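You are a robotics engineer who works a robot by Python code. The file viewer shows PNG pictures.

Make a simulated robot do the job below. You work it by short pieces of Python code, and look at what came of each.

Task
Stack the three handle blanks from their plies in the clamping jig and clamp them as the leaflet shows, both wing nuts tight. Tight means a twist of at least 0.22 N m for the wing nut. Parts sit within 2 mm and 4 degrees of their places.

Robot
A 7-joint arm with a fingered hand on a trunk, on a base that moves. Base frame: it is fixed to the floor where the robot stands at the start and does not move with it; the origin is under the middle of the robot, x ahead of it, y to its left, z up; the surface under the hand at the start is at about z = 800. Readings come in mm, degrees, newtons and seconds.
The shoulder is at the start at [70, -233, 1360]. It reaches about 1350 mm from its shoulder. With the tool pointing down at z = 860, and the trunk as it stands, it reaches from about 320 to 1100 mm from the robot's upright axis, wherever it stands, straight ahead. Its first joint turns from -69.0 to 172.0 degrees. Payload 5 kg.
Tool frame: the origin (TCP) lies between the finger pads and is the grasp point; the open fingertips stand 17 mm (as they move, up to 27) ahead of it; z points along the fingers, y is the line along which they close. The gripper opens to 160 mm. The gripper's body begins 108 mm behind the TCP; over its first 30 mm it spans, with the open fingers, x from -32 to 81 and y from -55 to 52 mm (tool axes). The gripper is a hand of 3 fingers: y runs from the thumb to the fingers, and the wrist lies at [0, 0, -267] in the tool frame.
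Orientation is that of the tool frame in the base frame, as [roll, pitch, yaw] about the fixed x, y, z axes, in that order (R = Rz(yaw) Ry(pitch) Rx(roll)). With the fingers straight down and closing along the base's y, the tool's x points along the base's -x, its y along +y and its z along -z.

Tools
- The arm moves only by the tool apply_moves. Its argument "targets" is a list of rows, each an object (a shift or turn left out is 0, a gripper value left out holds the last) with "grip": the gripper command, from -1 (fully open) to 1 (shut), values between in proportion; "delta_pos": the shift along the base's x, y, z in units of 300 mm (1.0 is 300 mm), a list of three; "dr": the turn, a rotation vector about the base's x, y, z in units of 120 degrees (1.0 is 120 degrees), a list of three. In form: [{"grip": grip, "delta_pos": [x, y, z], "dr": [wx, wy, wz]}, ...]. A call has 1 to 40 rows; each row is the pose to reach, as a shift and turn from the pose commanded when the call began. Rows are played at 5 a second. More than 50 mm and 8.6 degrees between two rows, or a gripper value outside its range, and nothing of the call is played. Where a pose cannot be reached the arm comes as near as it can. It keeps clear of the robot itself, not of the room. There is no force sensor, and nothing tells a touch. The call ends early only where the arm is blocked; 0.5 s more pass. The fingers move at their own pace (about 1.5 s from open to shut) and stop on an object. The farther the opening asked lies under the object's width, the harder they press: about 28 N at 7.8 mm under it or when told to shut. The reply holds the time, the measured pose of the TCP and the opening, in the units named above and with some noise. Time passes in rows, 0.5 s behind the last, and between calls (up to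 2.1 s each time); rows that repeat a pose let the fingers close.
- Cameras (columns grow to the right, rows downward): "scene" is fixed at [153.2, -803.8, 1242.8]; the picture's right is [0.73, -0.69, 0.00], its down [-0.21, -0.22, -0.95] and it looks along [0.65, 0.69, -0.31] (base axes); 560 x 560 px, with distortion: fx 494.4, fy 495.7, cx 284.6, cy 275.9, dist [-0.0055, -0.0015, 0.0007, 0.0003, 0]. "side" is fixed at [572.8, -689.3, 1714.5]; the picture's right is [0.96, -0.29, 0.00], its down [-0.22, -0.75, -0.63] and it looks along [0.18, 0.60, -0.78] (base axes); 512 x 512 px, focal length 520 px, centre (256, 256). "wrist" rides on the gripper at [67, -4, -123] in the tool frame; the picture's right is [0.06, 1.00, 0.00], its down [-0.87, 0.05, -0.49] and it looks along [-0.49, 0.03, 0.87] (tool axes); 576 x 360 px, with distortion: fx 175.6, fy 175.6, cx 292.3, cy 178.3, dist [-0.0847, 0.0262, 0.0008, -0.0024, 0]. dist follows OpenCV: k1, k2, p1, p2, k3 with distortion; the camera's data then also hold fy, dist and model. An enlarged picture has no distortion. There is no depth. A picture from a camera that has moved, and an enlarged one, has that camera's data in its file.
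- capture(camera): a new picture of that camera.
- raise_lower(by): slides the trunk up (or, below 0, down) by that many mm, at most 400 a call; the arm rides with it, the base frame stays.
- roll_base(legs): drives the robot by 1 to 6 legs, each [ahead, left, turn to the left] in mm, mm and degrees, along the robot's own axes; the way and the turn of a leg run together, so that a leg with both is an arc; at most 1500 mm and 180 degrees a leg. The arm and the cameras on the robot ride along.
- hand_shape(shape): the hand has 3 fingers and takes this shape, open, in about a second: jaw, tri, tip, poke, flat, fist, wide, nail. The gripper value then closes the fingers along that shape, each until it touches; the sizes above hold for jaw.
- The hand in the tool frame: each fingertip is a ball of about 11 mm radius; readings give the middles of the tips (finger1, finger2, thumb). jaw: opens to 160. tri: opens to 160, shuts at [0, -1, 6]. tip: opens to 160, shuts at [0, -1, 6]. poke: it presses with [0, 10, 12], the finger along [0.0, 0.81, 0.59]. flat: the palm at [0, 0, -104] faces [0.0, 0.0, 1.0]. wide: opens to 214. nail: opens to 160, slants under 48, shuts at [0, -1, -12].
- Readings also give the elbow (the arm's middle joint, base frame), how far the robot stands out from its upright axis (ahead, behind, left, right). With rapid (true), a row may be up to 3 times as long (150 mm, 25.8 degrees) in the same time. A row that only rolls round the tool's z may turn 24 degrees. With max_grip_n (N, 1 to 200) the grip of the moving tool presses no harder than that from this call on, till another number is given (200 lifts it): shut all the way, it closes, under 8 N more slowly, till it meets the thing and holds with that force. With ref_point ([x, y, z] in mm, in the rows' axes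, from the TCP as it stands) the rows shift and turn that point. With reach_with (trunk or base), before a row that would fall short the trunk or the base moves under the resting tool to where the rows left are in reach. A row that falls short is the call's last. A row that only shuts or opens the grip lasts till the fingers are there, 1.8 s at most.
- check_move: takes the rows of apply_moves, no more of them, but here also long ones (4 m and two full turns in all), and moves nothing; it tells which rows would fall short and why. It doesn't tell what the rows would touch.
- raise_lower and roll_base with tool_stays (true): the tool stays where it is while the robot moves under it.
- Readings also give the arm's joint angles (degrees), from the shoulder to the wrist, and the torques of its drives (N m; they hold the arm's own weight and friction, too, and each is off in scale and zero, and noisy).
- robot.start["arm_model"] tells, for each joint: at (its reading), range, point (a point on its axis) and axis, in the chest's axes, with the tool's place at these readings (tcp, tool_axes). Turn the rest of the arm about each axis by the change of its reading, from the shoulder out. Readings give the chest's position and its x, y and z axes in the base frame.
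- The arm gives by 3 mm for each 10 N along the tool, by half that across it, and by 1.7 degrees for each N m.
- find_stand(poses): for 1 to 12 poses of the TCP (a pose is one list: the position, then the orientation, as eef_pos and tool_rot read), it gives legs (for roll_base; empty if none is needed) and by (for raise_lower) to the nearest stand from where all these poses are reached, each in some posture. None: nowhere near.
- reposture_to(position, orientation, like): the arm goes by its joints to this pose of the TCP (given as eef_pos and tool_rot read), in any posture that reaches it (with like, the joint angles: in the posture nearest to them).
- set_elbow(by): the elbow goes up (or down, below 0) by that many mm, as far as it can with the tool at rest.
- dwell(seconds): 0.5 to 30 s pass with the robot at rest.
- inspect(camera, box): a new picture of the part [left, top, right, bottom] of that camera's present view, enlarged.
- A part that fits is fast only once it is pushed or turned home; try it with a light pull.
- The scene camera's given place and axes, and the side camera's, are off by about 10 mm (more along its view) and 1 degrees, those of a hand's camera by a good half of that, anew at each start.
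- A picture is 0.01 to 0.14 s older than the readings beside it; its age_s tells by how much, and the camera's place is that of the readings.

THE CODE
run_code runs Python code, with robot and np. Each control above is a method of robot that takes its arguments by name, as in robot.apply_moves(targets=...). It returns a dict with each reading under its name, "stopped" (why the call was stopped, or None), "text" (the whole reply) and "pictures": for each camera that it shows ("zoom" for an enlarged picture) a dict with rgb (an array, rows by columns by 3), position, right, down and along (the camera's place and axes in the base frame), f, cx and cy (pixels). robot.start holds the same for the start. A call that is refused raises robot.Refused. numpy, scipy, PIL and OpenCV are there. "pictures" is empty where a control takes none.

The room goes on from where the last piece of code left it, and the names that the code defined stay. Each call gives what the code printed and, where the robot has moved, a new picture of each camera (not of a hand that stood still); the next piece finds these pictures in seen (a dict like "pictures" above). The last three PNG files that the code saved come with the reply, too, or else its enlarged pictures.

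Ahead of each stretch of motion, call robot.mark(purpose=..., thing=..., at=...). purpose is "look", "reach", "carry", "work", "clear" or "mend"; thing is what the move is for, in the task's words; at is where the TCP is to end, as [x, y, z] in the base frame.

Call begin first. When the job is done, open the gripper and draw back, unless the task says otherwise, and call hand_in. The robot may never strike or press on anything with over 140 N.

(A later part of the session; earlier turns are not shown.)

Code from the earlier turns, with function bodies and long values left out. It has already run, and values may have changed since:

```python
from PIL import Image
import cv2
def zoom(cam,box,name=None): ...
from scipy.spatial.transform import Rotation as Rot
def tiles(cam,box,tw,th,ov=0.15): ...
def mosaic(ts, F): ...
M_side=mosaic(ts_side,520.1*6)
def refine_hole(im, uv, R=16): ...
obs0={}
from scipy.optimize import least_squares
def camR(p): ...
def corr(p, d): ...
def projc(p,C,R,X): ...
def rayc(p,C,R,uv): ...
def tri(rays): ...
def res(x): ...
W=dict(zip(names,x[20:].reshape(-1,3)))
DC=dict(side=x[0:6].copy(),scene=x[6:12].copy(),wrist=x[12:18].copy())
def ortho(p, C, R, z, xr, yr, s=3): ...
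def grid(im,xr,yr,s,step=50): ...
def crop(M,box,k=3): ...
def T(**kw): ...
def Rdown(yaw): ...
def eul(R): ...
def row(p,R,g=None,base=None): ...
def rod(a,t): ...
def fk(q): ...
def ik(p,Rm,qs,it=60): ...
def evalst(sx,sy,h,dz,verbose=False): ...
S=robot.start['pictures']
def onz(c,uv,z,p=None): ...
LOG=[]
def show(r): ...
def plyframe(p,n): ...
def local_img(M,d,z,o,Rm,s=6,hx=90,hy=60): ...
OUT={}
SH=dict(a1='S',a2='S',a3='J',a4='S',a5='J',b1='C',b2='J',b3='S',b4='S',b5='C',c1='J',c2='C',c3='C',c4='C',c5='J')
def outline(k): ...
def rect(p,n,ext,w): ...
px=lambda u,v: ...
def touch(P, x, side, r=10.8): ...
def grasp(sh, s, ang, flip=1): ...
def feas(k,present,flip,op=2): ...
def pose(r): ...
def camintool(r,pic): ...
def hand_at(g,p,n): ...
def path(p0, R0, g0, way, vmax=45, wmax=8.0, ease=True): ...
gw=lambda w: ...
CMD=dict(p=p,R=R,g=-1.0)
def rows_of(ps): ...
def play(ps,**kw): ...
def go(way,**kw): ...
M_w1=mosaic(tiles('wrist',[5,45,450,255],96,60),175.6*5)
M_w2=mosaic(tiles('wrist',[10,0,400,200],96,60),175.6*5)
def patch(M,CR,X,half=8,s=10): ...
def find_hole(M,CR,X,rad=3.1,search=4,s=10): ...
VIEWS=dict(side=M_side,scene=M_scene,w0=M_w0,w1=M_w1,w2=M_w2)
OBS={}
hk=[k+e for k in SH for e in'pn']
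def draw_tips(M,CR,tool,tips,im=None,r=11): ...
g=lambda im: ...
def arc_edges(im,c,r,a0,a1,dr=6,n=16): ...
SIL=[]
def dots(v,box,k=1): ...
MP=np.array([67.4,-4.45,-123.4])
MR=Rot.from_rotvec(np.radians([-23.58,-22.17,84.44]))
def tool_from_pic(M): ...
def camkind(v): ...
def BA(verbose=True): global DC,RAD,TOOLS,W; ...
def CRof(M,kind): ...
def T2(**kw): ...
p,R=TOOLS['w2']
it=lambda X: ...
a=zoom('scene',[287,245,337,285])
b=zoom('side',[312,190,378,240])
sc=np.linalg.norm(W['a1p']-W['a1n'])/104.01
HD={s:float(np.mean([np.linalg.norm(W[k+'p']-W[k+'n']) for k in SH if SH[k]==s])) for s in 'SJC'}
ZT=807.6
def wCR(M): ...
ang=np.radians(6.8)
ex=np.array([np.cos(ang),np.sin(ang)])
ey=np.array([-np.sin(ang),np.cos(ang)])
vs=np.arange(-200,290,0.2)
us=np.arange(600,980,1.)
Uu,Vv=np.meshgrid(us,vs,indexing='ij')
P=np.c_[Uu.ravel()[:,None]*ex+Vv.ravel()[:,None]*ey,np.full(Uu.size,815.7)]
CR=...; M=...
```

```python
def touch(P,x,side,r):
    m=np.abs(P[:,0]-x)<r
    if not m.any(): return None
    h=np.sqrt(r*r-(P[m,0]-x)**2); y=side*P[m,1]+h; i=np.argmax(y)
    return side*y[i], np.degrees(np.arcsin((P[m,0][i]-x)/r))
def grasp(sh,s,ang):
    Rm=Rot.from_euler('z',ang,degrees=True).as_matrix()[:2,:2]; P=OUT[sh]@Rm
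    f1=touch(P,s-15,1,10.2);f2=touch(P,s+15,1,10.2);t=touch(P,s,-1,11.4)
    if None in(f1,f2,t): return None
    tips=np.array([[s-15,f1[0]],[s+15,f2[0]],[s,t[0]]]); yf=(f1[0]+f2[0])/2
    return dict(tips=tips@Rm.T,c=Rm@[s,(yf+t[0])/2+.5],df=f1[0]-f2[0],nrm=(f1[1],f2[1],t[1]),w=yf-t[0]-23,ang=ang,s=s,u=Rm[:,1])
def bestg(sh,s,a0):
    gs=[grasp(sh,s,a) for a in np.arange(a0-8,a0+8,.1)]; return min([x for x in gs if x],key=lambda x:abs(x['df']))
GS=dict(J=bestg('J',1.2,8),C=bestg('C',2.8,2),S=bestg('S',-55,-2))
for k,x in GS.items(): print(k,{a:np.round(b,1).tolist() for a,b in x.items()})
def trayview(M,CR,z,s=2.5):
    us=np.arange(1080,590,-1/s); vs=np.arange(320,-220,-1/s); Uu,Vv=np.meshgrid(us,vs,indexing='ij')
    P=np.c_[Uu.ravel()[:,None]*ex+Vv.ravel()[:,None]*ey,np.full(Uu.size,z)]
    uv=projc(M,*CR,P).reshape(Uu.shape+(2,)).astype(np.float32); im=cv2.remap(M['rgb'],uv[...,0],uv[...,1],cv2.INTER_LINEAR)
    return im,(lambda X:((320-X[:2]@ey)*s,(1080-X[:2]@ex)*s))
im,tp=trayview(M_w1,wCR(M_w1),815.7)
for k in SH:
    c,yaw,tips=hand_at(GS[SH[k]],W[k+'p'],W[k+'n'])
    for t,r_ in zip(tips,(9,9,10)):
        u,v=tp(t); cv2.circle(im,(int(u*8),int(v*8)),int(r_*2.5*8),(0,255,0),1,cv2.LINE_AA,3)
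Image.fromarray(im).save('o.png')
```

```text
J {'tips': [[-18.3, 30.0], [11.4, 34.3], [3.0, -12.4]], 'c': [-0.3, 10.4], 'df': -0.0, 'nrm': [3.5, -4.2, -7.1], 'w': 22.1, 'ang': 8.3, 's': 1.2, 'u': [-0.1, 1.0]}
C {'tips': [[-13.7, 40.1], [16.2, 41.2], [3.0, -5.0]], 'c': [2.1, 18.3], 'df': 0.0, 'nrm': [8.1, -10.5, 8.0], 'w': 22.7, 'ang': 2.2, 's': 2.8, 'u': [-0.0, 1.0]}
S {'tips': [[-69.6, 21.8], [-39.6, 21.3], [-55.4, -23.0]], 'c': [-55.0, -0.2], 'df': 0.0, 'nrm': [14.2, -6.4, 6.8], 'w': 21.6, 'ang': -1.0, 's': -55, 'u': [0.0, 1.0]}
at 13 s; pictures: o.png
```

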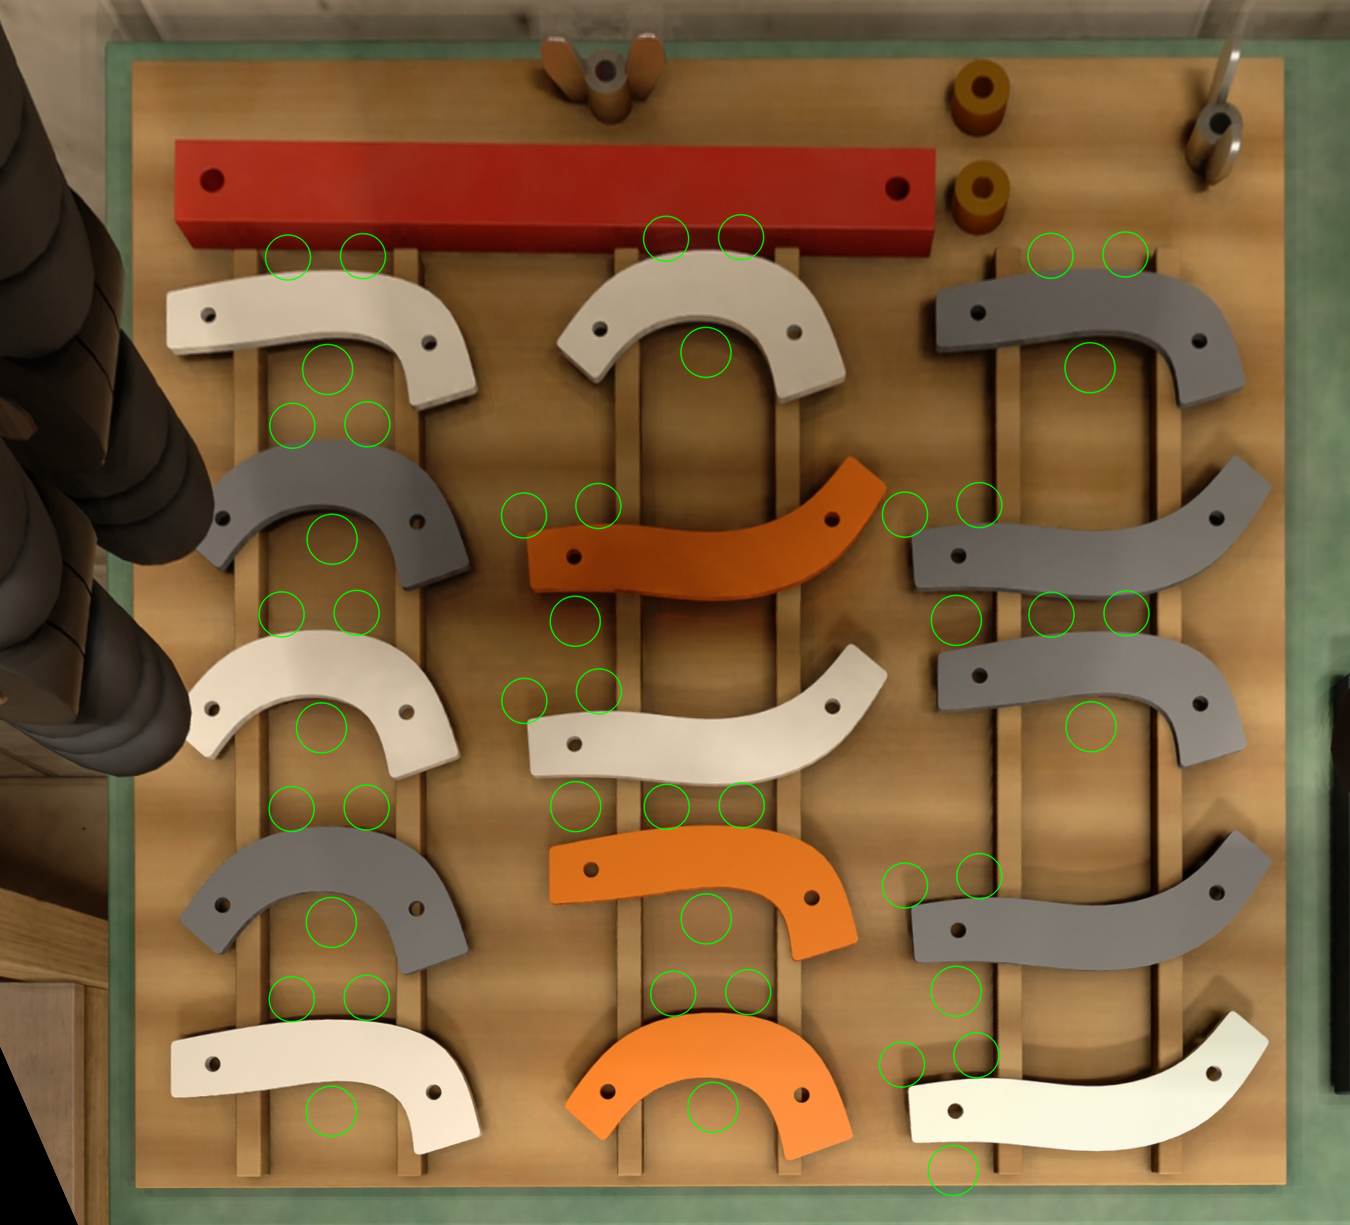

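```python
def meas(r):
    p,R=pose(r)
    if 'wrist' in r.get('pictures',{}):
        p2,R2=tool_from_pic(r['pictures']['wrist']); p=.4*p+.6*p2; R=Rot.from_rotvec(.6*(R2*R.inv()).as_rotvec())*R
    return p,R
def rebase(r=None):
    p,R=meas(r or LOG[-1]); CMD.update(p=p,R=R)
def blank(): Image.fromarray(np.zeros((8,8,3),np.uint8)).save('z.png')
print(list(LOG[-1]['pictures']))
CMD.update(p=TOOLS['w2'][0].copy(),R=TOOLS['w2'][1])
ZG=ZT+19.6
c,yaw,_=hand_at(GS['J'],W['a5p'],W['a5n']); R=Rdown(yaw); print(c,yaw)
robot.mark(purpose='reach',thing='grey ply',at=[float(c[0]),float(c[1]),ZG])
ps=go([(np.r_[c,850],R,gw(36)),(np.r_[c,ZG],R,gw(34))],vmax=22)
r=play(ps); show(r); print(meas(r)[0])
def pz(cam,X,half):
    # enlarged picture about a point
    p=S[cam] if cam!='wrist' else None
    uv=projc(p,*corr(p,DC[cam]),X)[0]; n=p['rgb'].shape[0]
    l=int(np.clip(uv[0]-half,0,n-2*half)); t=int(np.clip(uv[1]-half,0,n-2*half))
    return zoom(cam,[l,t,l+2*half,t+2*half])
def look2(X,half=42,wbox=(212,110,372,210)):
    a=pz('scene',X,half);b=pz('side',X,half);w=zoom('wrist',list(wbox))
    wi=cv2.resize(w['rgb'],(int(576*512/w['rgb'].shape[0]),512))
    Image.fromarray(g(np.hstack([a['rgb'][24:536],b['rgb'],wi]))).save('a.png'); return a,b,w
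_=look2(np.r_[c,822])
```

```text
[]
[963.03190736  -1.37737212] 97.81236823366278
t 14.2 pos [963.2, -2.9, 829.6] rot [179.7, 0.1, 97.6] err [ 0.2 -1.5  2.4] [-0.06 -0.31 -0.21] w 35.5 stopped None
{'stopped': None, 'time': 14.2, 'eef_pos': [963.2, -2.9, 829.6], 'tool_rot': [179.7, 0.1, 97.6], 'width': 35.5, 'fingertips': [[15.2, 27.9, 5.8], [-15.1, 27.8, 6.4], [-0.2, -28.7, 3.0]], 'joint angles': [85.1, 31.2, -117.9, 63.3, -60.3, 8.7, 118.7], 'joint torques': [55.44, 1.45, 17.04, -3.98, -0.35, -0.39, 0.16]}
[963.2  -2.9 829.6]
at 14 s; pictures: scene, wrist, side, a.png
```

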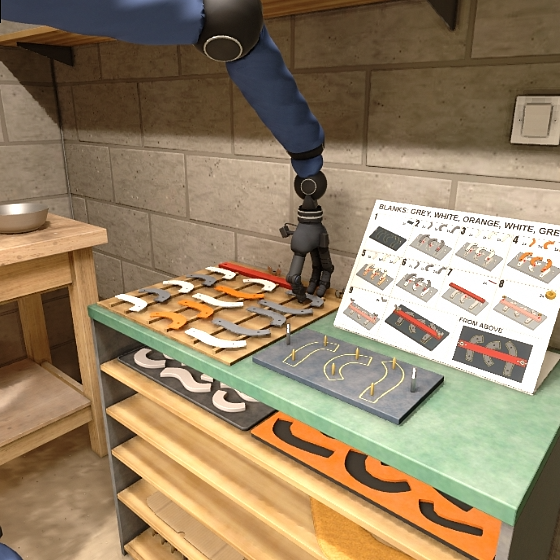

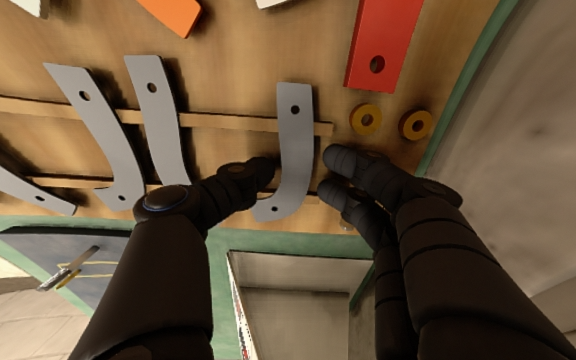

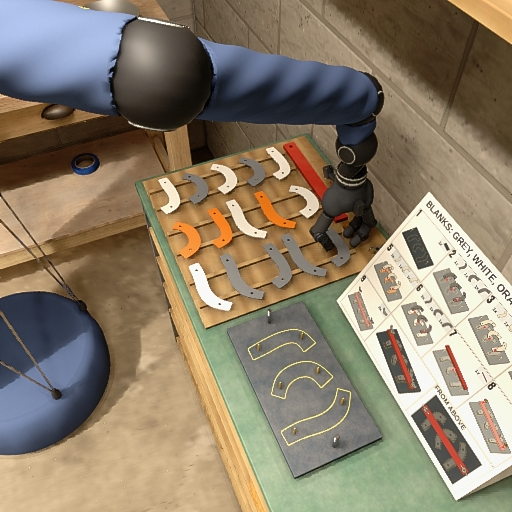

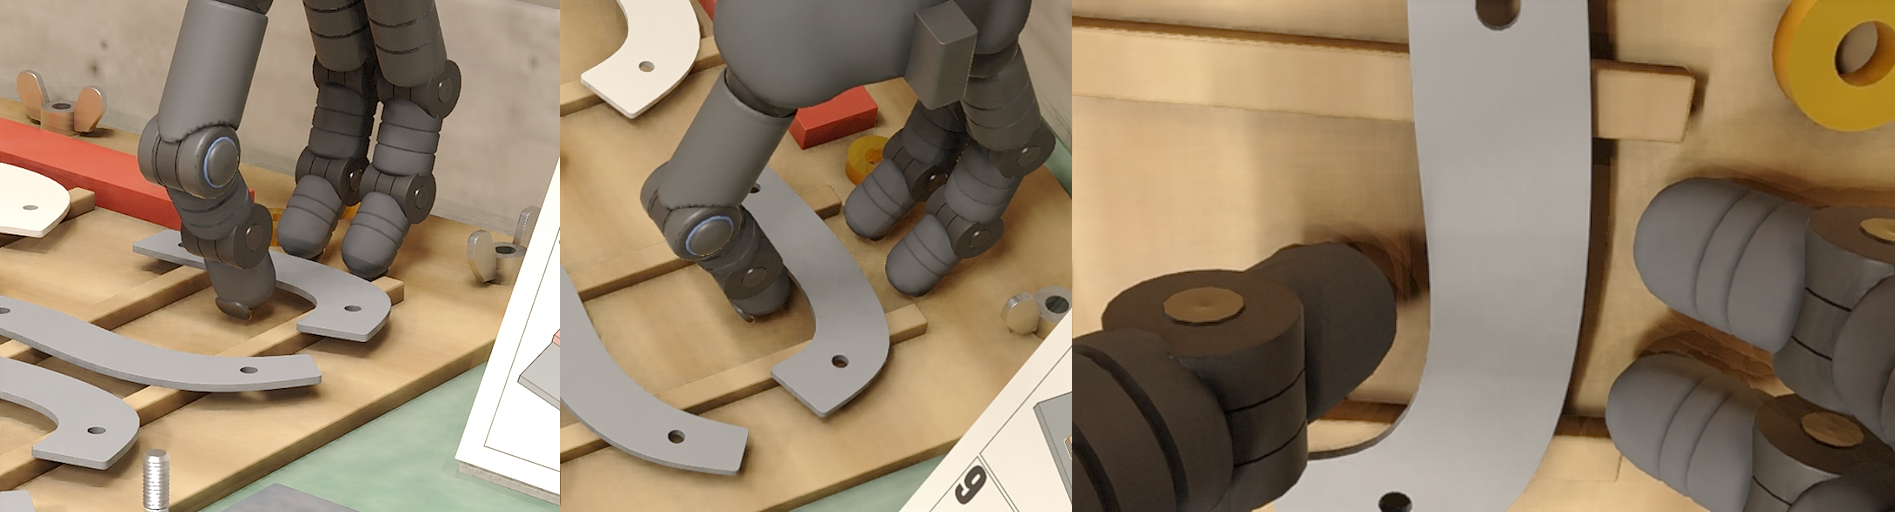

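```python
def wzoom_at(X,half=(48,30),ref=None):
    # enlarged hand-camera picture about a world point
    ref=ref or robot.capture(camera='wrist')['pictures']['wrist']
    C,R=wCR(ref); q=(X-C)@R
    uv=cv2.projectPoints(q[None],np.zeros(3),np.zeros(3),np.array([[ref['f'],0,ref['cx']],[0,ref['fy'],ref['cy']],[0,0,1]]),ref['dist'])[0].ravel()
    if q[2]<=0 or not(4<uv[0]<572 and 4<uv[1]<356): return None
    l=int(np.clip(uv[0]-half[0],0,576-2*half[0])); t=int(np.clip(uv[1]-half[1],0,360-2*half[1]))
    return zoom('wrist',[l,t,l+2*half[0],t+2*half[1]])
ref=robot.capture(camera='wrist')['pictures']['wrist']
p,R=tool_from_pic(ref); print(p.round(2),eul(R).round(2))
M_w3=mosaic(tiles('wrist',[10,40,440,230],96,60),175.6*5); M_w3['tool']=pose(LOG[-1])
def add_view(v,M,keys,search=3):
    VIEWS[v]=M; o={}
    for k in keys:
        h=find_hole(M,wCR(M),W[k],rad=3.2,search=search)
        if h and h['e']<.1 and h['sc']>.08 and abs(h['r']-3.2)<.25: o[k]=h
    print(v,{k:(h['X']-W[k])[:2].round(1).tolist() for k,h in o.items()}); OBS[v]={k:h['uv'] for k,h in o.items()}
add_view('w3',M_w3,hk); blank()
```

```text
[ 9.6198e+02 -6.1000e-01  8.2758e+02] [1.7966e+02 1.3000e-01 9.7580e+01]
w3 {'a2n': [-0.6, 3.2], 'a3p': [-0.9, 2.7], 'a3n': [-1.0, 3.0], 'a4p': [-1.1, 2.5], 'a5p': [-1.5, 2.5], 'a5n': [-1.6, 2.9]}
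at 14 s; pictures: z.png
```

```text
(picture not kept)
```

```python
def cam_of_tool(p,R):
    Rc=(R*MR).as_matrix(); return p+R.apply(MP)+Rc@DC['wrist'][:3],Rc@Rot.from_rotvec(DC['wrist'][3:]).as_matrix()
def fit_pose(M,obs,p,R,sp=1.0,sr=.1,su=.4):
    X=np.array([W[k] for k in obs]);uv=np.array(list(obs.values()))
    def f(d): return np.r_[((projc(M,*cam_of_tool(p+d[:3],Rot.from_rotvec(d[3:])*R),X)-uv)/su).ravel(),d[:3]/sp,d[3:]/np.radians(sr)]
    s=least_squares(f,np.zeros(6),x_scale=[1,1,1,.01,.01,.01],loss='soft_l1'); return p+s.x[:3],Rot.from_rotvec(s.x[3:])*R,s.fun[:-6]*su
p,R,e=fit_pose(M_w3,OBS['w3'],*tool_from_pic(M_w3),sp=3,sr=.3); print(p.round(2),eul(R).round(2),e.round(2))
print(ref['age_s'],seen['wrist']['position'],ref['position'],M_w3['position'])
print(robot.check_move(targets=[{'delta_pos':[0,0,0]}])['text'])
print(LOG[-1]['text'])
```

```text
[963.49  -2.98 828.14] [1.7966e+02 1.4000e-01 9.7630e+01] [-0.1   0.21  0.26  0.14  0.1  -0.28 -0.36 -0.35  0.06  0.2   0.   -0.  ]
0.048 [947.9  65.8 950.8] [947.9  65.8 950.8] [947.9  65.8 950.8]
every row is in reach
fingertips at the last pose, as now bent (base frame): [[989.0, 17.0, 822.0], [993.0, -13.0, 822.0], [935.0, -6.0, 823.0]]
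time: 14.2
eef_pos: [963.2, -2.9, 829.6]
tool_rot: [179.7, 0.1, 97.6]
width: 35.5
shape: jaw
fingertips: [[15.2, 27.9, 5.8], [-15.1, 27.8, 6.4], [-0.2, -28.7, 3.0]]
joint angles: [85.1, 31.2, -117.9, 63.3, -60.3, 8.7, 118.7]
joint torques: [55.44, 1.45, 17.04, -3.98, -0.35, -0.39, 0.16]
elbow: [608.0, -147.4, 1396.7]
joints allow a turn about the tool's z of: [60.0, -300.0]
trunk travel left (down, up): [-845.0, 95.0]
robot x, y, heading: [32.2, 342.1, 0.7]
stands out: [1002.0, 280.0, 280.0, 599.0]
chest position: [44.1, 335.4, 1454.4]
chest axes: [[0.9999, 0.0116, -0.0056], [-0.0116, 0.9999, 0.0041], [0.0057, -0.0041, 1.0]]
at 14 s; pictures: scene, wrist, side
```

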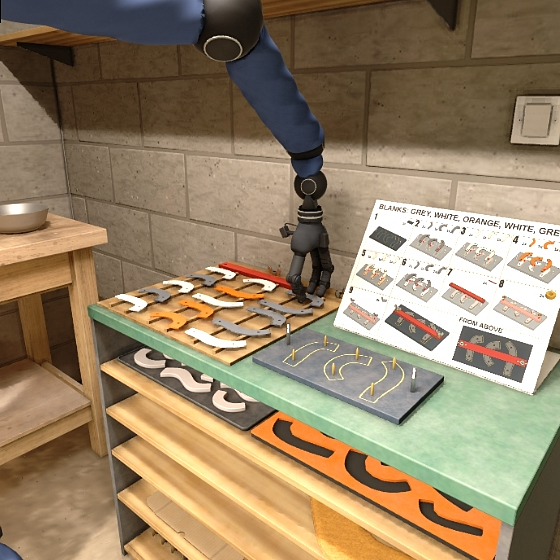

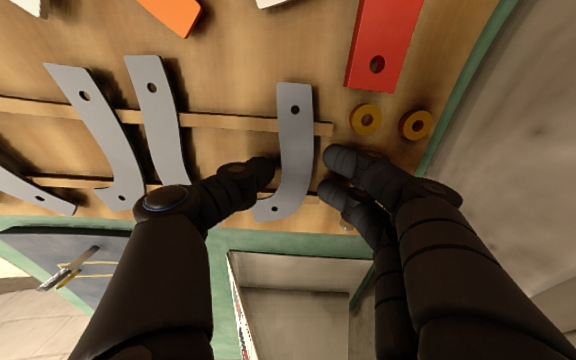

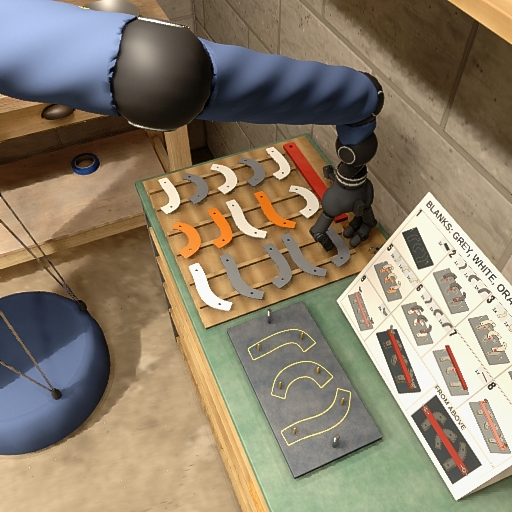

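```python
CMD.update(p=p,R=R)
Rg=Rdown(yaw)
ps=[(np.r_[c,ZG],Rg,gw(30)),(np.r_[c,ZG],Rg,gw(14))]
r=play(ps,max_grip_n=15); show(r)
_=look2(np.r_[c,822])
```

```text
t 15.7 pos [962.7, -1.4, 830.6] rot [-179.9, 0.1, 97.7] err [-0.3 -0.   3.4] [-0.11  0.09 -0.11] w 18.9 stopped None
{'stopped': None, 'time': 15.7, 'eef_pos': [962.7, -1.4, 830.6], 'tool_rot': [-179.9, 0.1, 97.7], 'width': 18.9, 'fingertips': [[15.0, 18.7, 6.3], [-14.6, 18.1, 6.0], [-0.1, -18.0, 2.9]], 'joint angles': [85.1, 30.9, -117.8, 62.9, -60.7, 9.2, 118.6], 'joint torques': [51.89, 1.57, 15.68, -2.96, -0.46, -0.06, -0.03]}
at 16 s; pictures: scene, wrist, side, a.png
```

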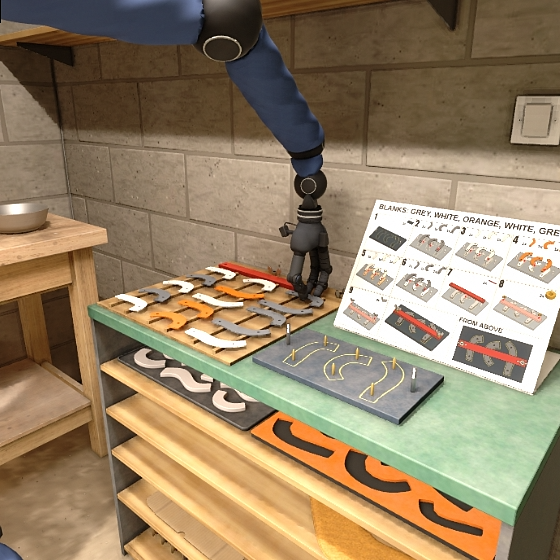

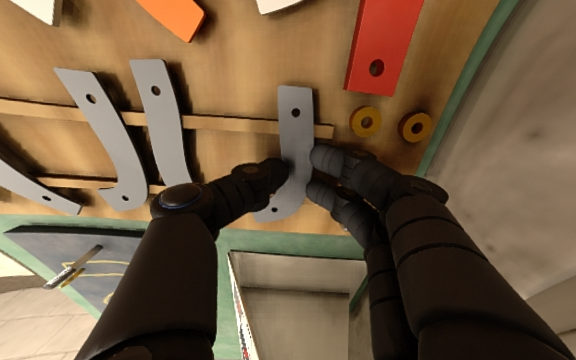

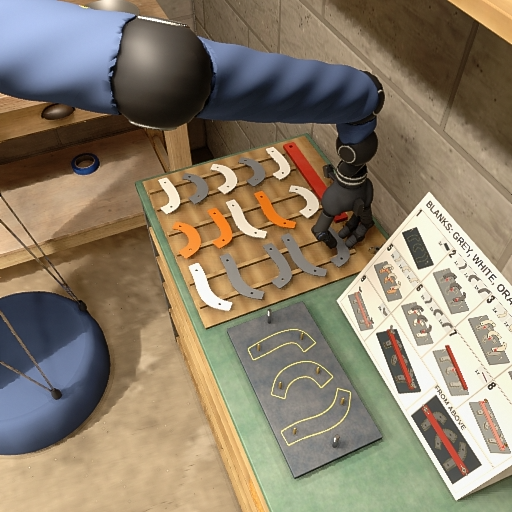

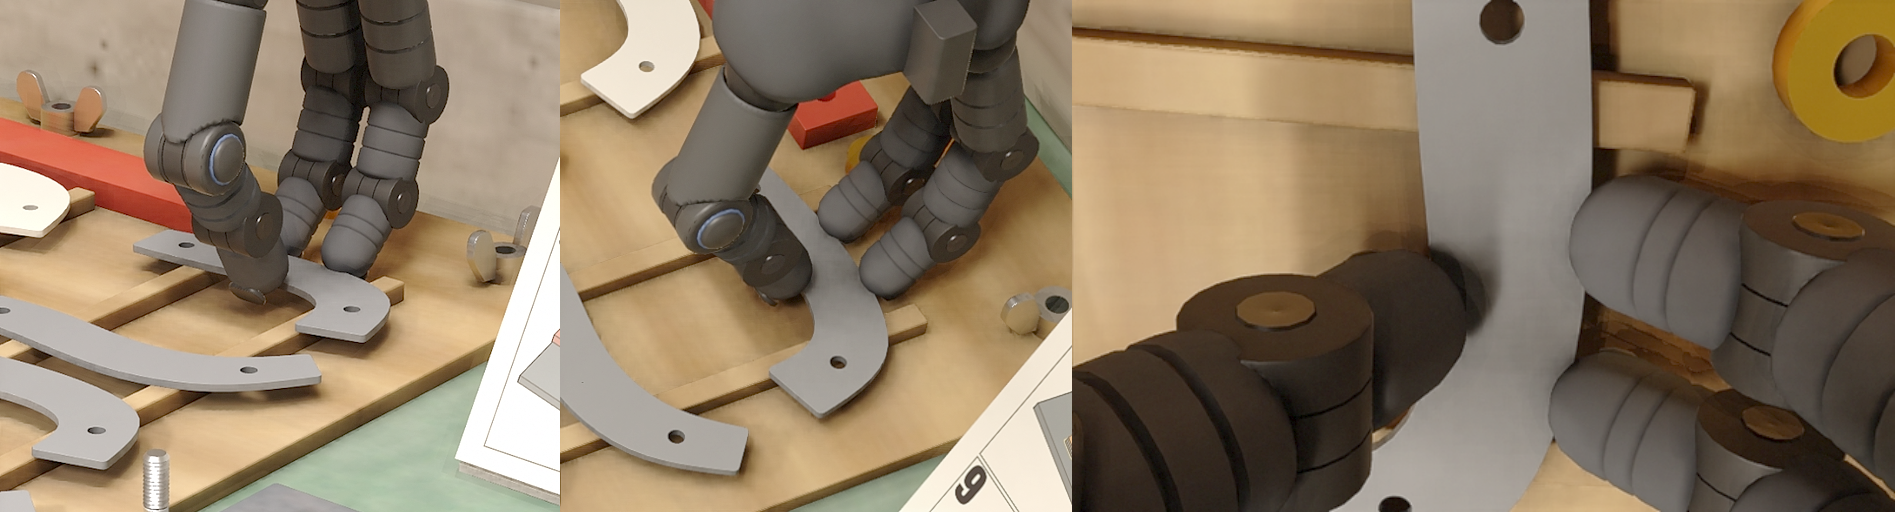

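```python
def locate(keys,maxn=5,verbose=True,r=None,search=3):
    ref=robot.capture(camera='wrist')['pictures']['wrist']
    p,R=tool_from_pic(ref); p2,R2=pose(r or LOG[-1]); p=(p+p2)/2; R=Rot.from_rotvec(.5*(R2*R.inv()).as_rotvec())*R
    CR=cam_of_tool(p,R); obs={}
    for k in sorted(keys,key=lambda k:np.linalg.norm(W[k]-CR[0]))[:maxn+5]:
        M=wzoom_at(W[k],ref=ref)
        if M is None: continue
        h=find_hole(M,CR,W[k],rad=3.2,search=search)
        if h and h['e']<.1 and h['sc']>.08 and abs(h['r']-3.2)<.25: obs[k]=(h['uv']-[M['cx'],M['cy']])/M['f']*900
        if len(obs)>=maxn: break
    if not obs: print('no landmarks'); return p,R
    pn,Rn,e=fit_pose(dict(f=900,cx=0,cy=0),obs,p,R,sp=.8,sr=.05)
    if verbose: print('seen',list(obs),'pose',pn.round(2),eul(Rn).round(2),'vs reading',(pn-p).round(1),'res',np.abs(e).max().round(2))
    return pn,Rn
p,R=locate([k for k in hk if k[:2]!='a5'])
X=np.r_[c,818]
a=pz('scene',X,20);b=pz('side',X,22);w=zoom('wrist',[245,140,341,200])
Image.fromarray(g(np.hstack([a['rgb'][24:536],b['rgb'],cv2.resize(w['rgb'],(820,512))]))).save('a.png')
```

```text
seen ['a4p', 'a3p', 'a3n'] pose [962.45  -1.12 829.05] [-1.7991e+02  5.0000e-02  9.7690e+01] vs reading [-0.4  0.2 -1.4] res 0.16
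at 16 s; pictures: a.png
```

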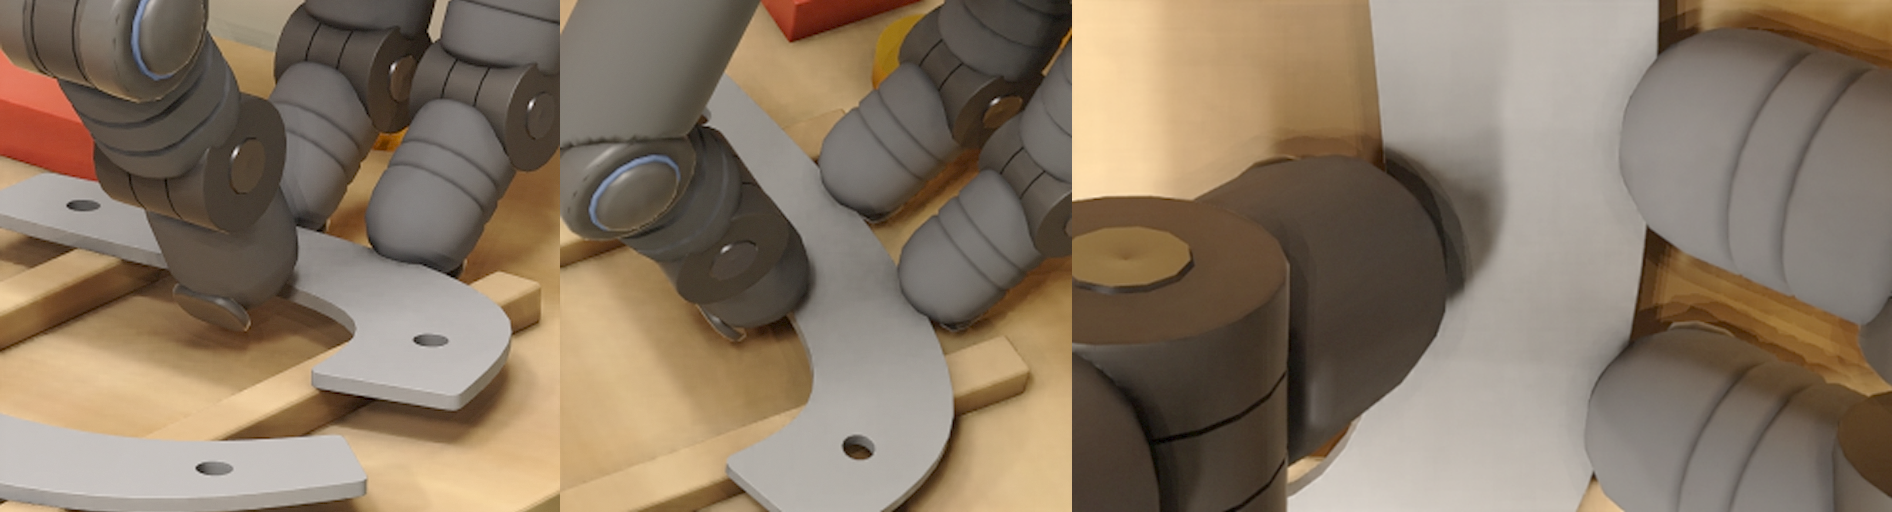

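```python
def Tz(*prs):
    return tri([(corr(M,DC[k])[0],rayc(M,*corr(M,DC[k]),uv)) for M,k,uv in prs])
print('thumb nail',Tz((a,'scene',(246,331+24)),(b,'side',(180,341))).round(1))
def fit_ball(items,X0,r):
    def f(X):
        o=[]
        for M,CR,pts in items:
            pts=np.array(pts,float); d=np.c_[(pts[:,0]-M['cx'])/M['f'],(pts[:,1]-M['cy'])/M['f'],np.ones(len(pts))]@CR[1].T; d/=np.linalg.norm(d,axis=1)[:,None]
            o.append(np.linalg.norm(np.cross(d,X-CR[0]),axis=1)-r)
        return np.concatenate(o)
    s=least_squares(f,X0); return s.x,np.abs(s.fun).max()
sa=lambda L:[(u,v+24) for u,v in L]; sb=lambda L:[(u-560,v) for u,v in L]; kw=w['rgb'].shape[0]/512
sw=lambda L:[((u-1072)*576/820,v*kw) for u,v in L]
cw=cam_of_tool(p,R)
for nm,A,B,Cw,r_,t in(('thumb',[(298,255),(292,280),(272,300),(255,306)],[(810,275),(803,300),(785,320),(765,325)],[(1446,280),(1435,225),(1400,180),(1350,156),(1428,350)],11.8,[0,-18,3]),
   ('f2',[(366,222),(371,243),(385,258)],[(899,280),(906,302),(925,318)],[(1587,420),(1600,378),(1630,345),(1595,470)],10.4,[-15,18,6]),
   ('f1',[],[(820,170),(828,195),(848,211)],[(1621,140),(1635,90),(1670,50),(1720,30),(1635,195)],10.4,[15,18,6])):
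    its=[(b,corr(b,DC['side']),sb(B)),(w,cw,sw(Cw))]+([(a,corr(a,DC['scene']),sa(A))] if A else [])
    X,e=fit_ball(its,p+R.apply(t),r_); print(nm,X.round(1),R.inv().apply(X-p).round(1),round(e,2))
```

```text
thumb nail [942.6 -10.3 812.2]
thumb [945.3  -3.7 825.7] [ -0.3 -17.3   3.4] 0.48
f2 [983.7 -14.1 823.5] [-15.7  19.3   5.5] 0.69
f1 [979.7  16.2 823. ] [14.9 19.4  6. ] 0.19
at 16 s; pictures: none, as the robot has not moved
```

```python
TILT=Rot.from_euler('x',-2.0,degrees=True)
def Rg_(yaw): return Rdown(yaw)*TILT
ZG=825.3
robot.mark(purpose='mend',thing='grey ply',at=[float(c[0]),float(c[1]),ZG])
Rg=Rg_(yaw)
ps=[(np.r_[c,827.2],CMD['R'],gw(29)),(np.r_[c,ZG],Rg,gw(29)),(np.r_[c,ZG],Rg,gw(29)),(np.r_[c,ZG],Rg,gw(14))]
r=play(ps,max_grip_n=12); show(r)
p,R=locate([k for k in hk if k[:2]!='a5'])
a=pz('scene',X,20);b=pz('side',X,22);w=zoom('wrist',[245,140,341,200])
Image.fromarray(g(np.hstack([a['rgb'][24:536],b['rgb'],cv2.resize(w['rgb'],(820,512))]))).save('a.png')
```

```text
t 18.2 pos [962.5, -2.3, 825.6] rot [178.3, -0.1, 97.7] err [-0.5 -0.9  0.3] [ 0.06  0.31 -0.11] w 20.3 stopped None
{'stopped': None, 'time': 18.2, 'eef_pos': [962.5, -2.3, 825.6], 'tool_rot': [178.3, -0.1, 97.7], 'width': 20.3, 'fingertips': [[15.5, 18.8, 6.2], [-15.2, 18.9, 6.1], [0.5, -22.4, 3.3]], 'joint angles': [85.4, 31.8, -118.7, 64.7, -58.4, 8.0, 119.7], 'joint torques': [53.32, 1.9, 15.94, -1.76, 0.41, -0.69, 0.14]}
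seen ['a4p', 'a3p', 'a3n'] pose [962.62  -1.56 826.55] [ 1.7838e+02 -6.0000e-02  9.7740e+01] vs reading [0.1 1.1 1.2] res 0.27
at 18 s; pictures: scene, wrist, side, a.png
```

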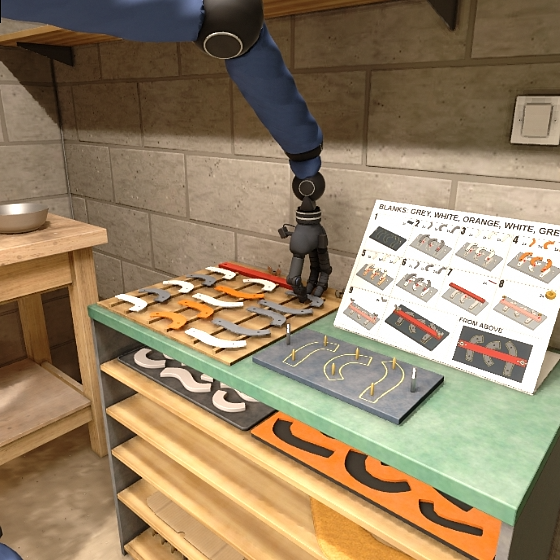

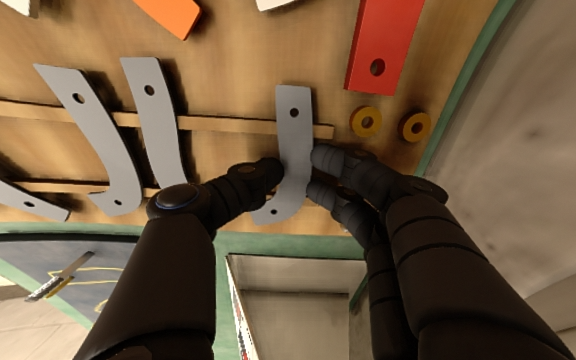

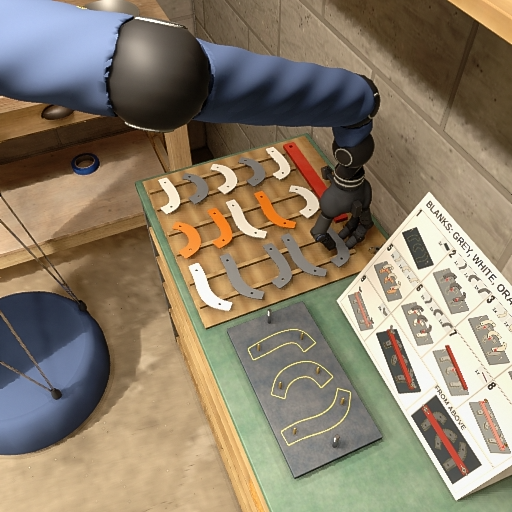

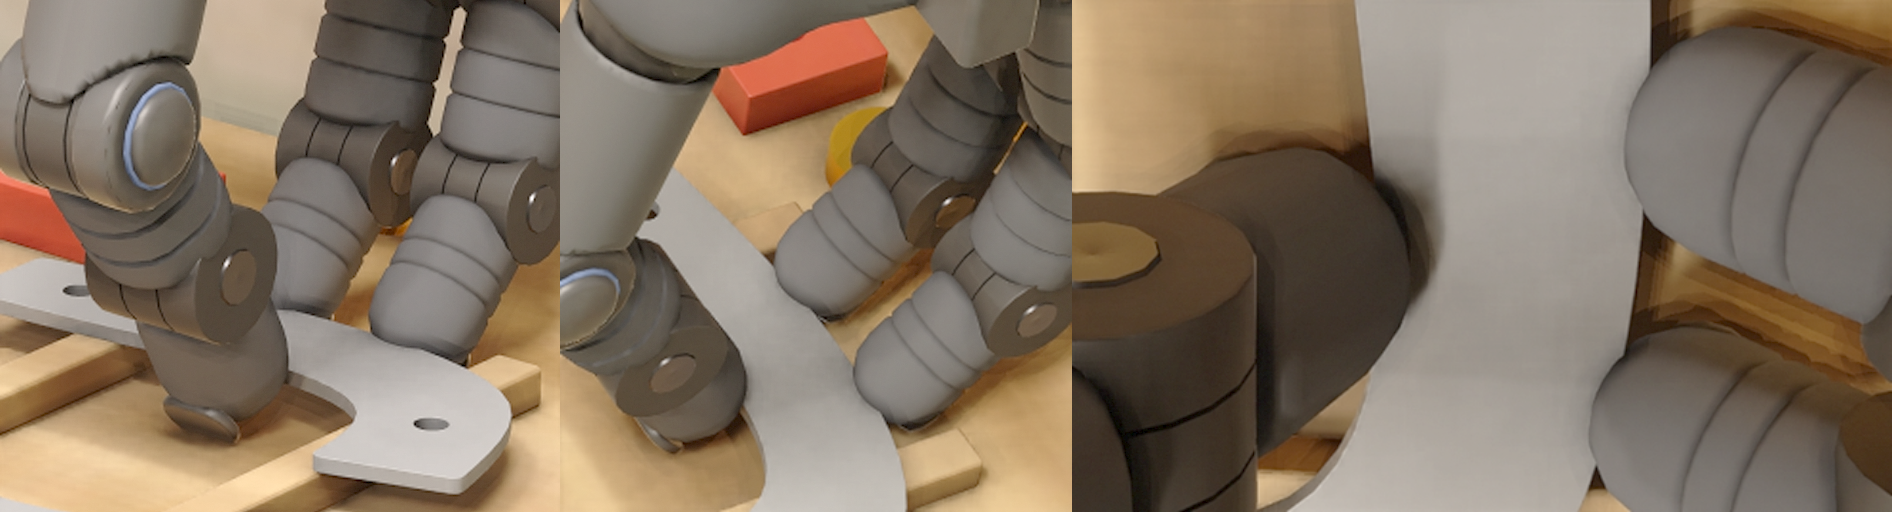

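```python
def holes_in_hand(p,R,guess,keys_rad=3.2,search=3):
    # guess: hole centres (top face) in the world; returns wrist rays and fixed-camera rays
    ref=robot.capture(camera='wrist')['pictures']['wrist']; CR=cam_of_tool(p,R); out=[]
    for X in guess:
        rays={}
        M=wzoom_at(X,ref=ref)
        if M is not None:
            h=find_hole(M,CR,X,rad=keys_rad,search=search)
            if h and h['e']<.12 and h['sc']>.08 and abs(h['r']-keys_rad)<.3: rays['wrist']=(CR[0],rayc(M,*CR,h['uv']),h)
        for cam in('side','scene'):
            M=pz(cam,X,42 if cam=='side' else 46); C2=corr(M,DC[cam]); h=find_hole(M,C2,X,rad=keys_rad,search=search+1)
            if h and h['e']<.15 and h['sc']>.08 and abs(h['r']-keys_rad)<.35: rays[cam]=(C2[0],rayc(M,*C2,h['uv']),h)
        out.append(rays)
    return out
HG=[]
for rays in holes_in_hand(p,R,[W['a5p'],W['a5n']]):
    print({k:v[2]['X'].round(2).tolist() for k,v in rays.items()}); HG.append(R.inv().apply(rays['wrist'][2]['X']-p))
HG=np.array(HG); print(HG.round(2))
cj,yj,_=hand_at(GS['J'],W['J1'],W['J2'])
robot.mark(purpose='carry',thing='grey ply',at=[float(cj[0]),float(cj[1]),836])
r=play([(np.r_[c,831],Rg,CMD['g']),(np.r_[c,845],Rg,CMD['g'])]); show(r)
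p,R=locate([k for k in hk if k[:2]!='a5'])
G_=p+R.apply(HG); print(G_.round(2))
for rays in holes_in_hand(p,R,G_):
    print({k:v[2]['X'].round(2).tolist() for k,v in rays.items()})
    if len(rays)>1: print(R.inv().apply(tri([v[:2] for v in rays.values()])-p).round(2))
_=look2(np.r_[c,840])
```

```text
{'wrist': [951.96, 42.3, 818.76], 'scene': [952.17, 41.78, 818.76]}
{'wrist': [951.53, -45.97, 818.75], 'side': [951.51, -46.06, 818.75], 'scene': [951.48, -46.07, 818.75]}
[[ 44.89  -4.88   7.69]
 [-42.52 -17.19   7.27]]
t 19.1 pos [962.9, -0.1, 844.5] rot [178.2, -0.1, 97.8] err [-0.1  1.3 -0.5] [ 0.07  0.21 -0.01] w 15.5 stopped None
{'stopped': None, 'time': 19.1, 'eef_pos': [962.9, -0.1, 844.5], 'tool_rot': [178.2, -0.1, 97.8], 'width': 15.5, 'fingertips': [[15.4, 10.7, 2.9], [-14.9, 11.4, 3.2], [0.0, -11.5, 0.7]], 'joint angles': [86.4, 32.6, -118.0, 66.4, -59.4, 7.5, 120.1], 'joint torques': [54.79, 1.28, 16.85, -4.17, -0.36, -0.24, 0.01]}
seen ['a4p', 'a3p', 'a3n'] pose [ 9.6255e+02 -4.2000e-01  8.4372e+02] [ 1.7818e+02 -6.0000e-02  9.7760e+01] vs reading [-0.2 -0.   0. ] res 0.28
[[951.9   43.44 835.92]
 [951.5  -44.83 835.87]]
{}
{}
at 19 s; pictures: scene, wrist, side, a.png
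```

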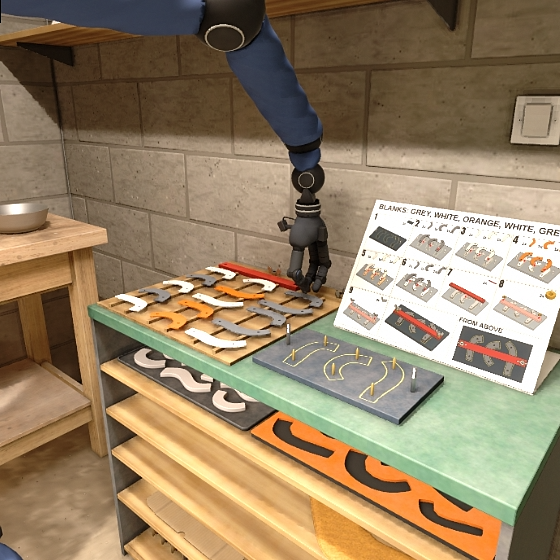

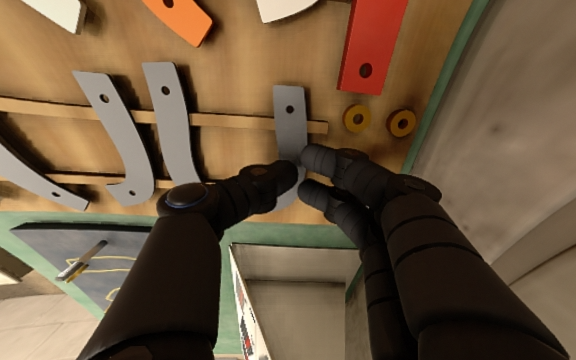

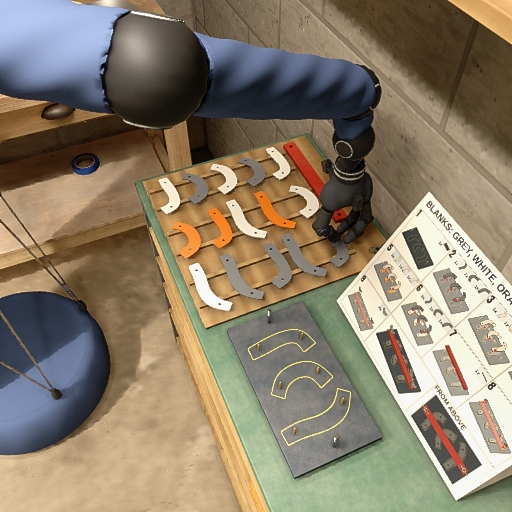

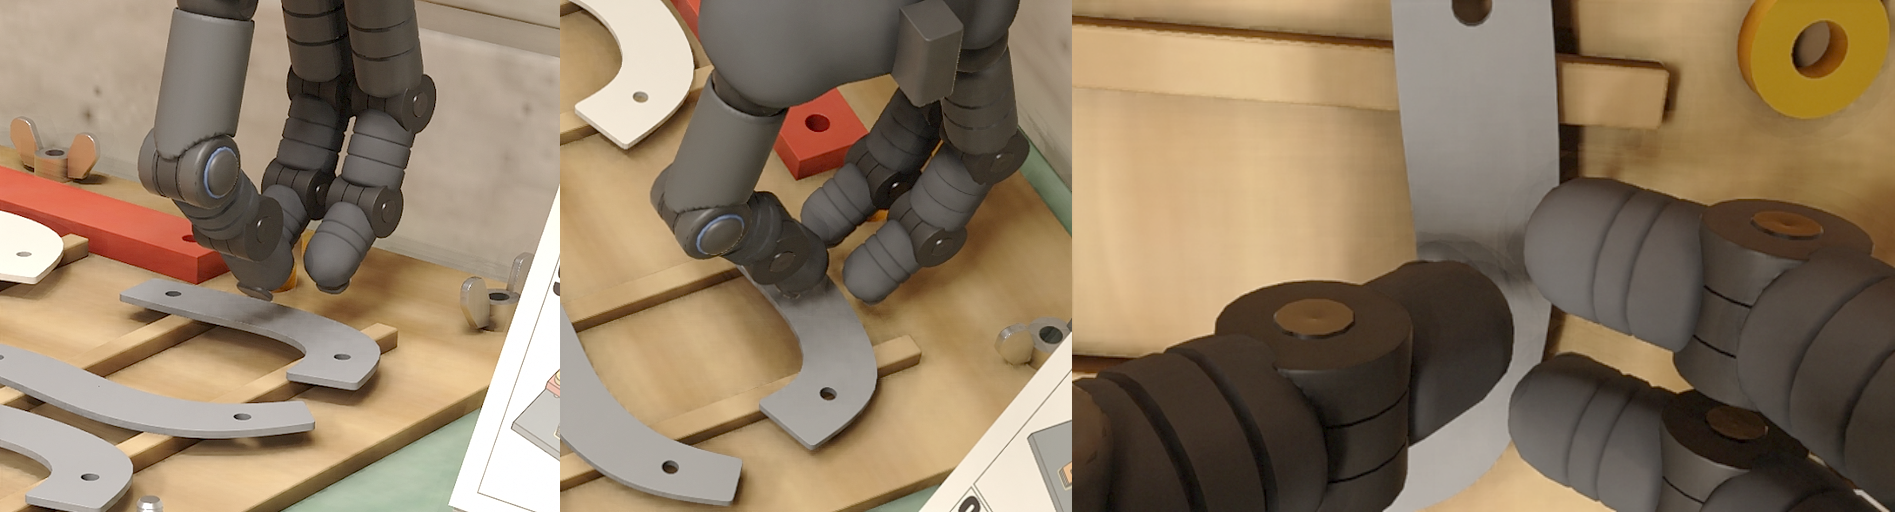

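```python
X=p+R.apply([0,0,5])
a=pz('scene',X,14);b=pz('side',X,16);w=zoom('wrist',[260,140,340,210])
Image.fromarray(g(np.hstack([a['rgb'][24:536],b['rgb'],cv2.resize(w['rgb'],(820,512))]))).save('a.png')
def refind(k,search=8,cams_=('side','scene')):
    for e in 'pn':
        Xs=[]
        for cam in cams_:
            M=pz(cam,W[k+e],42 if cam=='side' else 46); h=find_hole(M,corr(M,DC[cam]),W[k+e],rad=3.2,search=search)
            if h and h['e']<.15 and h['sc']>.08 and abs(h['r']-3.2)<.3: Xs.append(h['X'])
        print(k+e,[(x-W[k+e])[:2].round(1).tolist() for x in Xs])
        if Xs: W[k+e]=Xs[0]
refind('a5')
```

```text
a5p [[-3.6, -0.3]]
a5n [[-2.4, -0.3], [-2.4, -0.3]]
at 19 s; pictures: a.png
```

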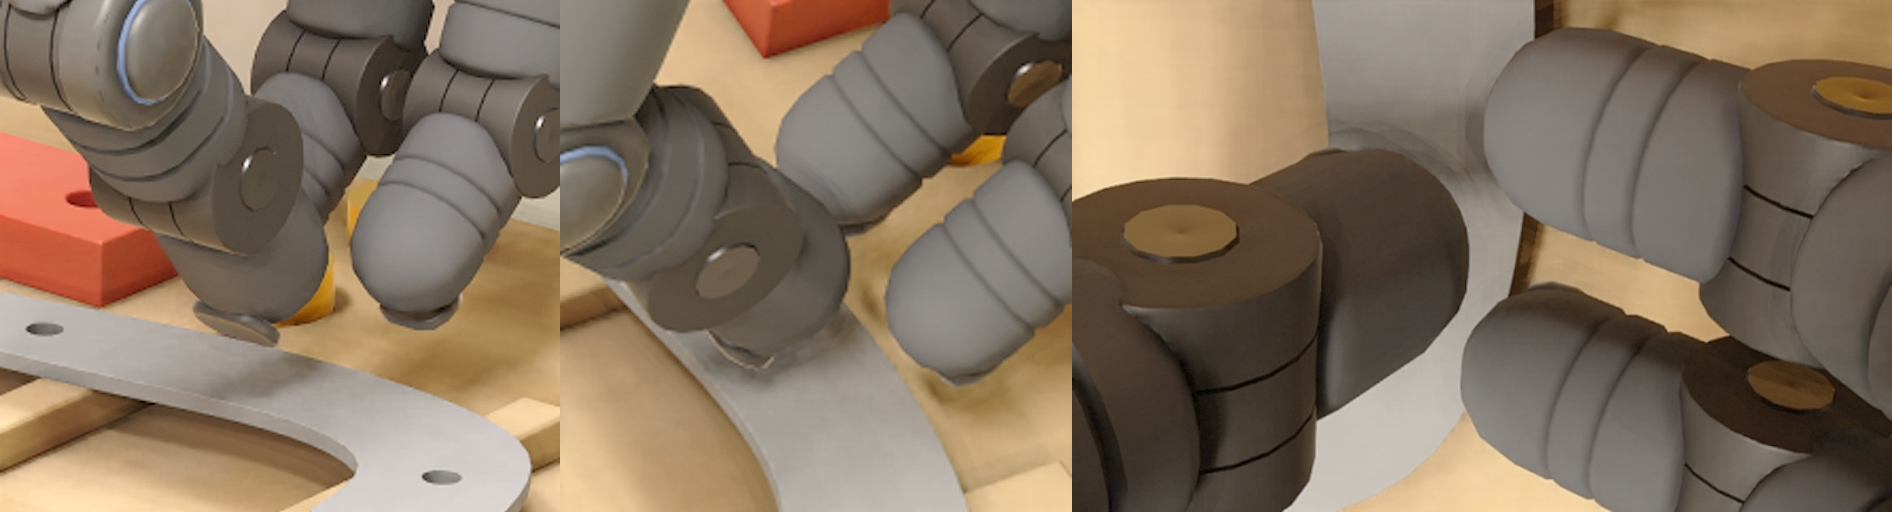

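```python
CMD.update(p=p,R=R)
c,yaw,_=hand_at(GS['J'],W['a5p'],W['a5n'])
robot.mark(purpose='mend',thing='grey ply',at=[float(c[0]),float(c[1]),872])
r=play(go([(np.r_[c,872],Rdown(yaw),gw(30))]))
r=robot.hand_shape(shape='nail'); LOG.append(r); show(r); CMD['g']=-1
r=play([(np.r_[c,868],Rdown(yaw),gw(40)),(np.r_[c,860],Rdown(yaw),gw(34)),(np.r_[c,860],Rdown(yaw),gw(34))]); show(r)
p,R=locate(hk)
_=look2(p,wbox=(192,100,392,225))
```

```text
t 19.8 pos [962.4, -0.9, 870.6] rot [179.6, 0.0, 98.3] err [ 2.4  0.6 -1.4] [ 0.06 -0.4  -0.29] w 28.8 stopped None
{'stopped': None, 'time': 20.7, 'eef_pos': [962.1, -1.5, 869.7], 'tool_rot': [179.8, -0.1, 98.5], 'width': 159.8, 'fingertips': [[15.0, 87.2, 8.1], [-15.3, 87.7, 6.9], [-0.5, -87.7, 6.2]], 'joint angles': [88.2, 32.5, -117.7, 66.6, -62.5, 9.0, 119.0], 'joint torques': [54.84, 0.18, 17.13, -3.26, -0.07, -0.34, 0.12]}
t 21.8 pos [962.3, -2.0, 860.5] rot [179.8, -0.1, 98.5] err [ 2.3 -0.5  0.5] [ 0.13 -0.18 -0.09] w 107.4 stopped None
{'stopped': None, 'time': 21.8, 'eef_pos': [962.3, -2.0, 860.5], 'tool_rot': [179.8, -0.1, 98.5], 'width': 107.4, 'fingertips': [[14.6, 57.8, 7.0], [-14.6, 58.9, 6.4], [0.1, -67.6, 4.5]], 'joint angles': [87.3, 32.3, -117.6, 65.9, -62.0, 8.8, 118.7], 'joint torques': [55.8, 0.73, 17.12, -4.72, -0.18, -0.33, 0.07]}
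seen ['a5p', 'a4p', 'a5n', 'a3p'] pose [961.46  -1.56 859.84] [1.7957e+02 1.0000e-02 9.8610e+01] vs reading [-0.6  0.5 -0.5] res 1.39
at 22 s; pictures: scene, wrist, side, a.png
```

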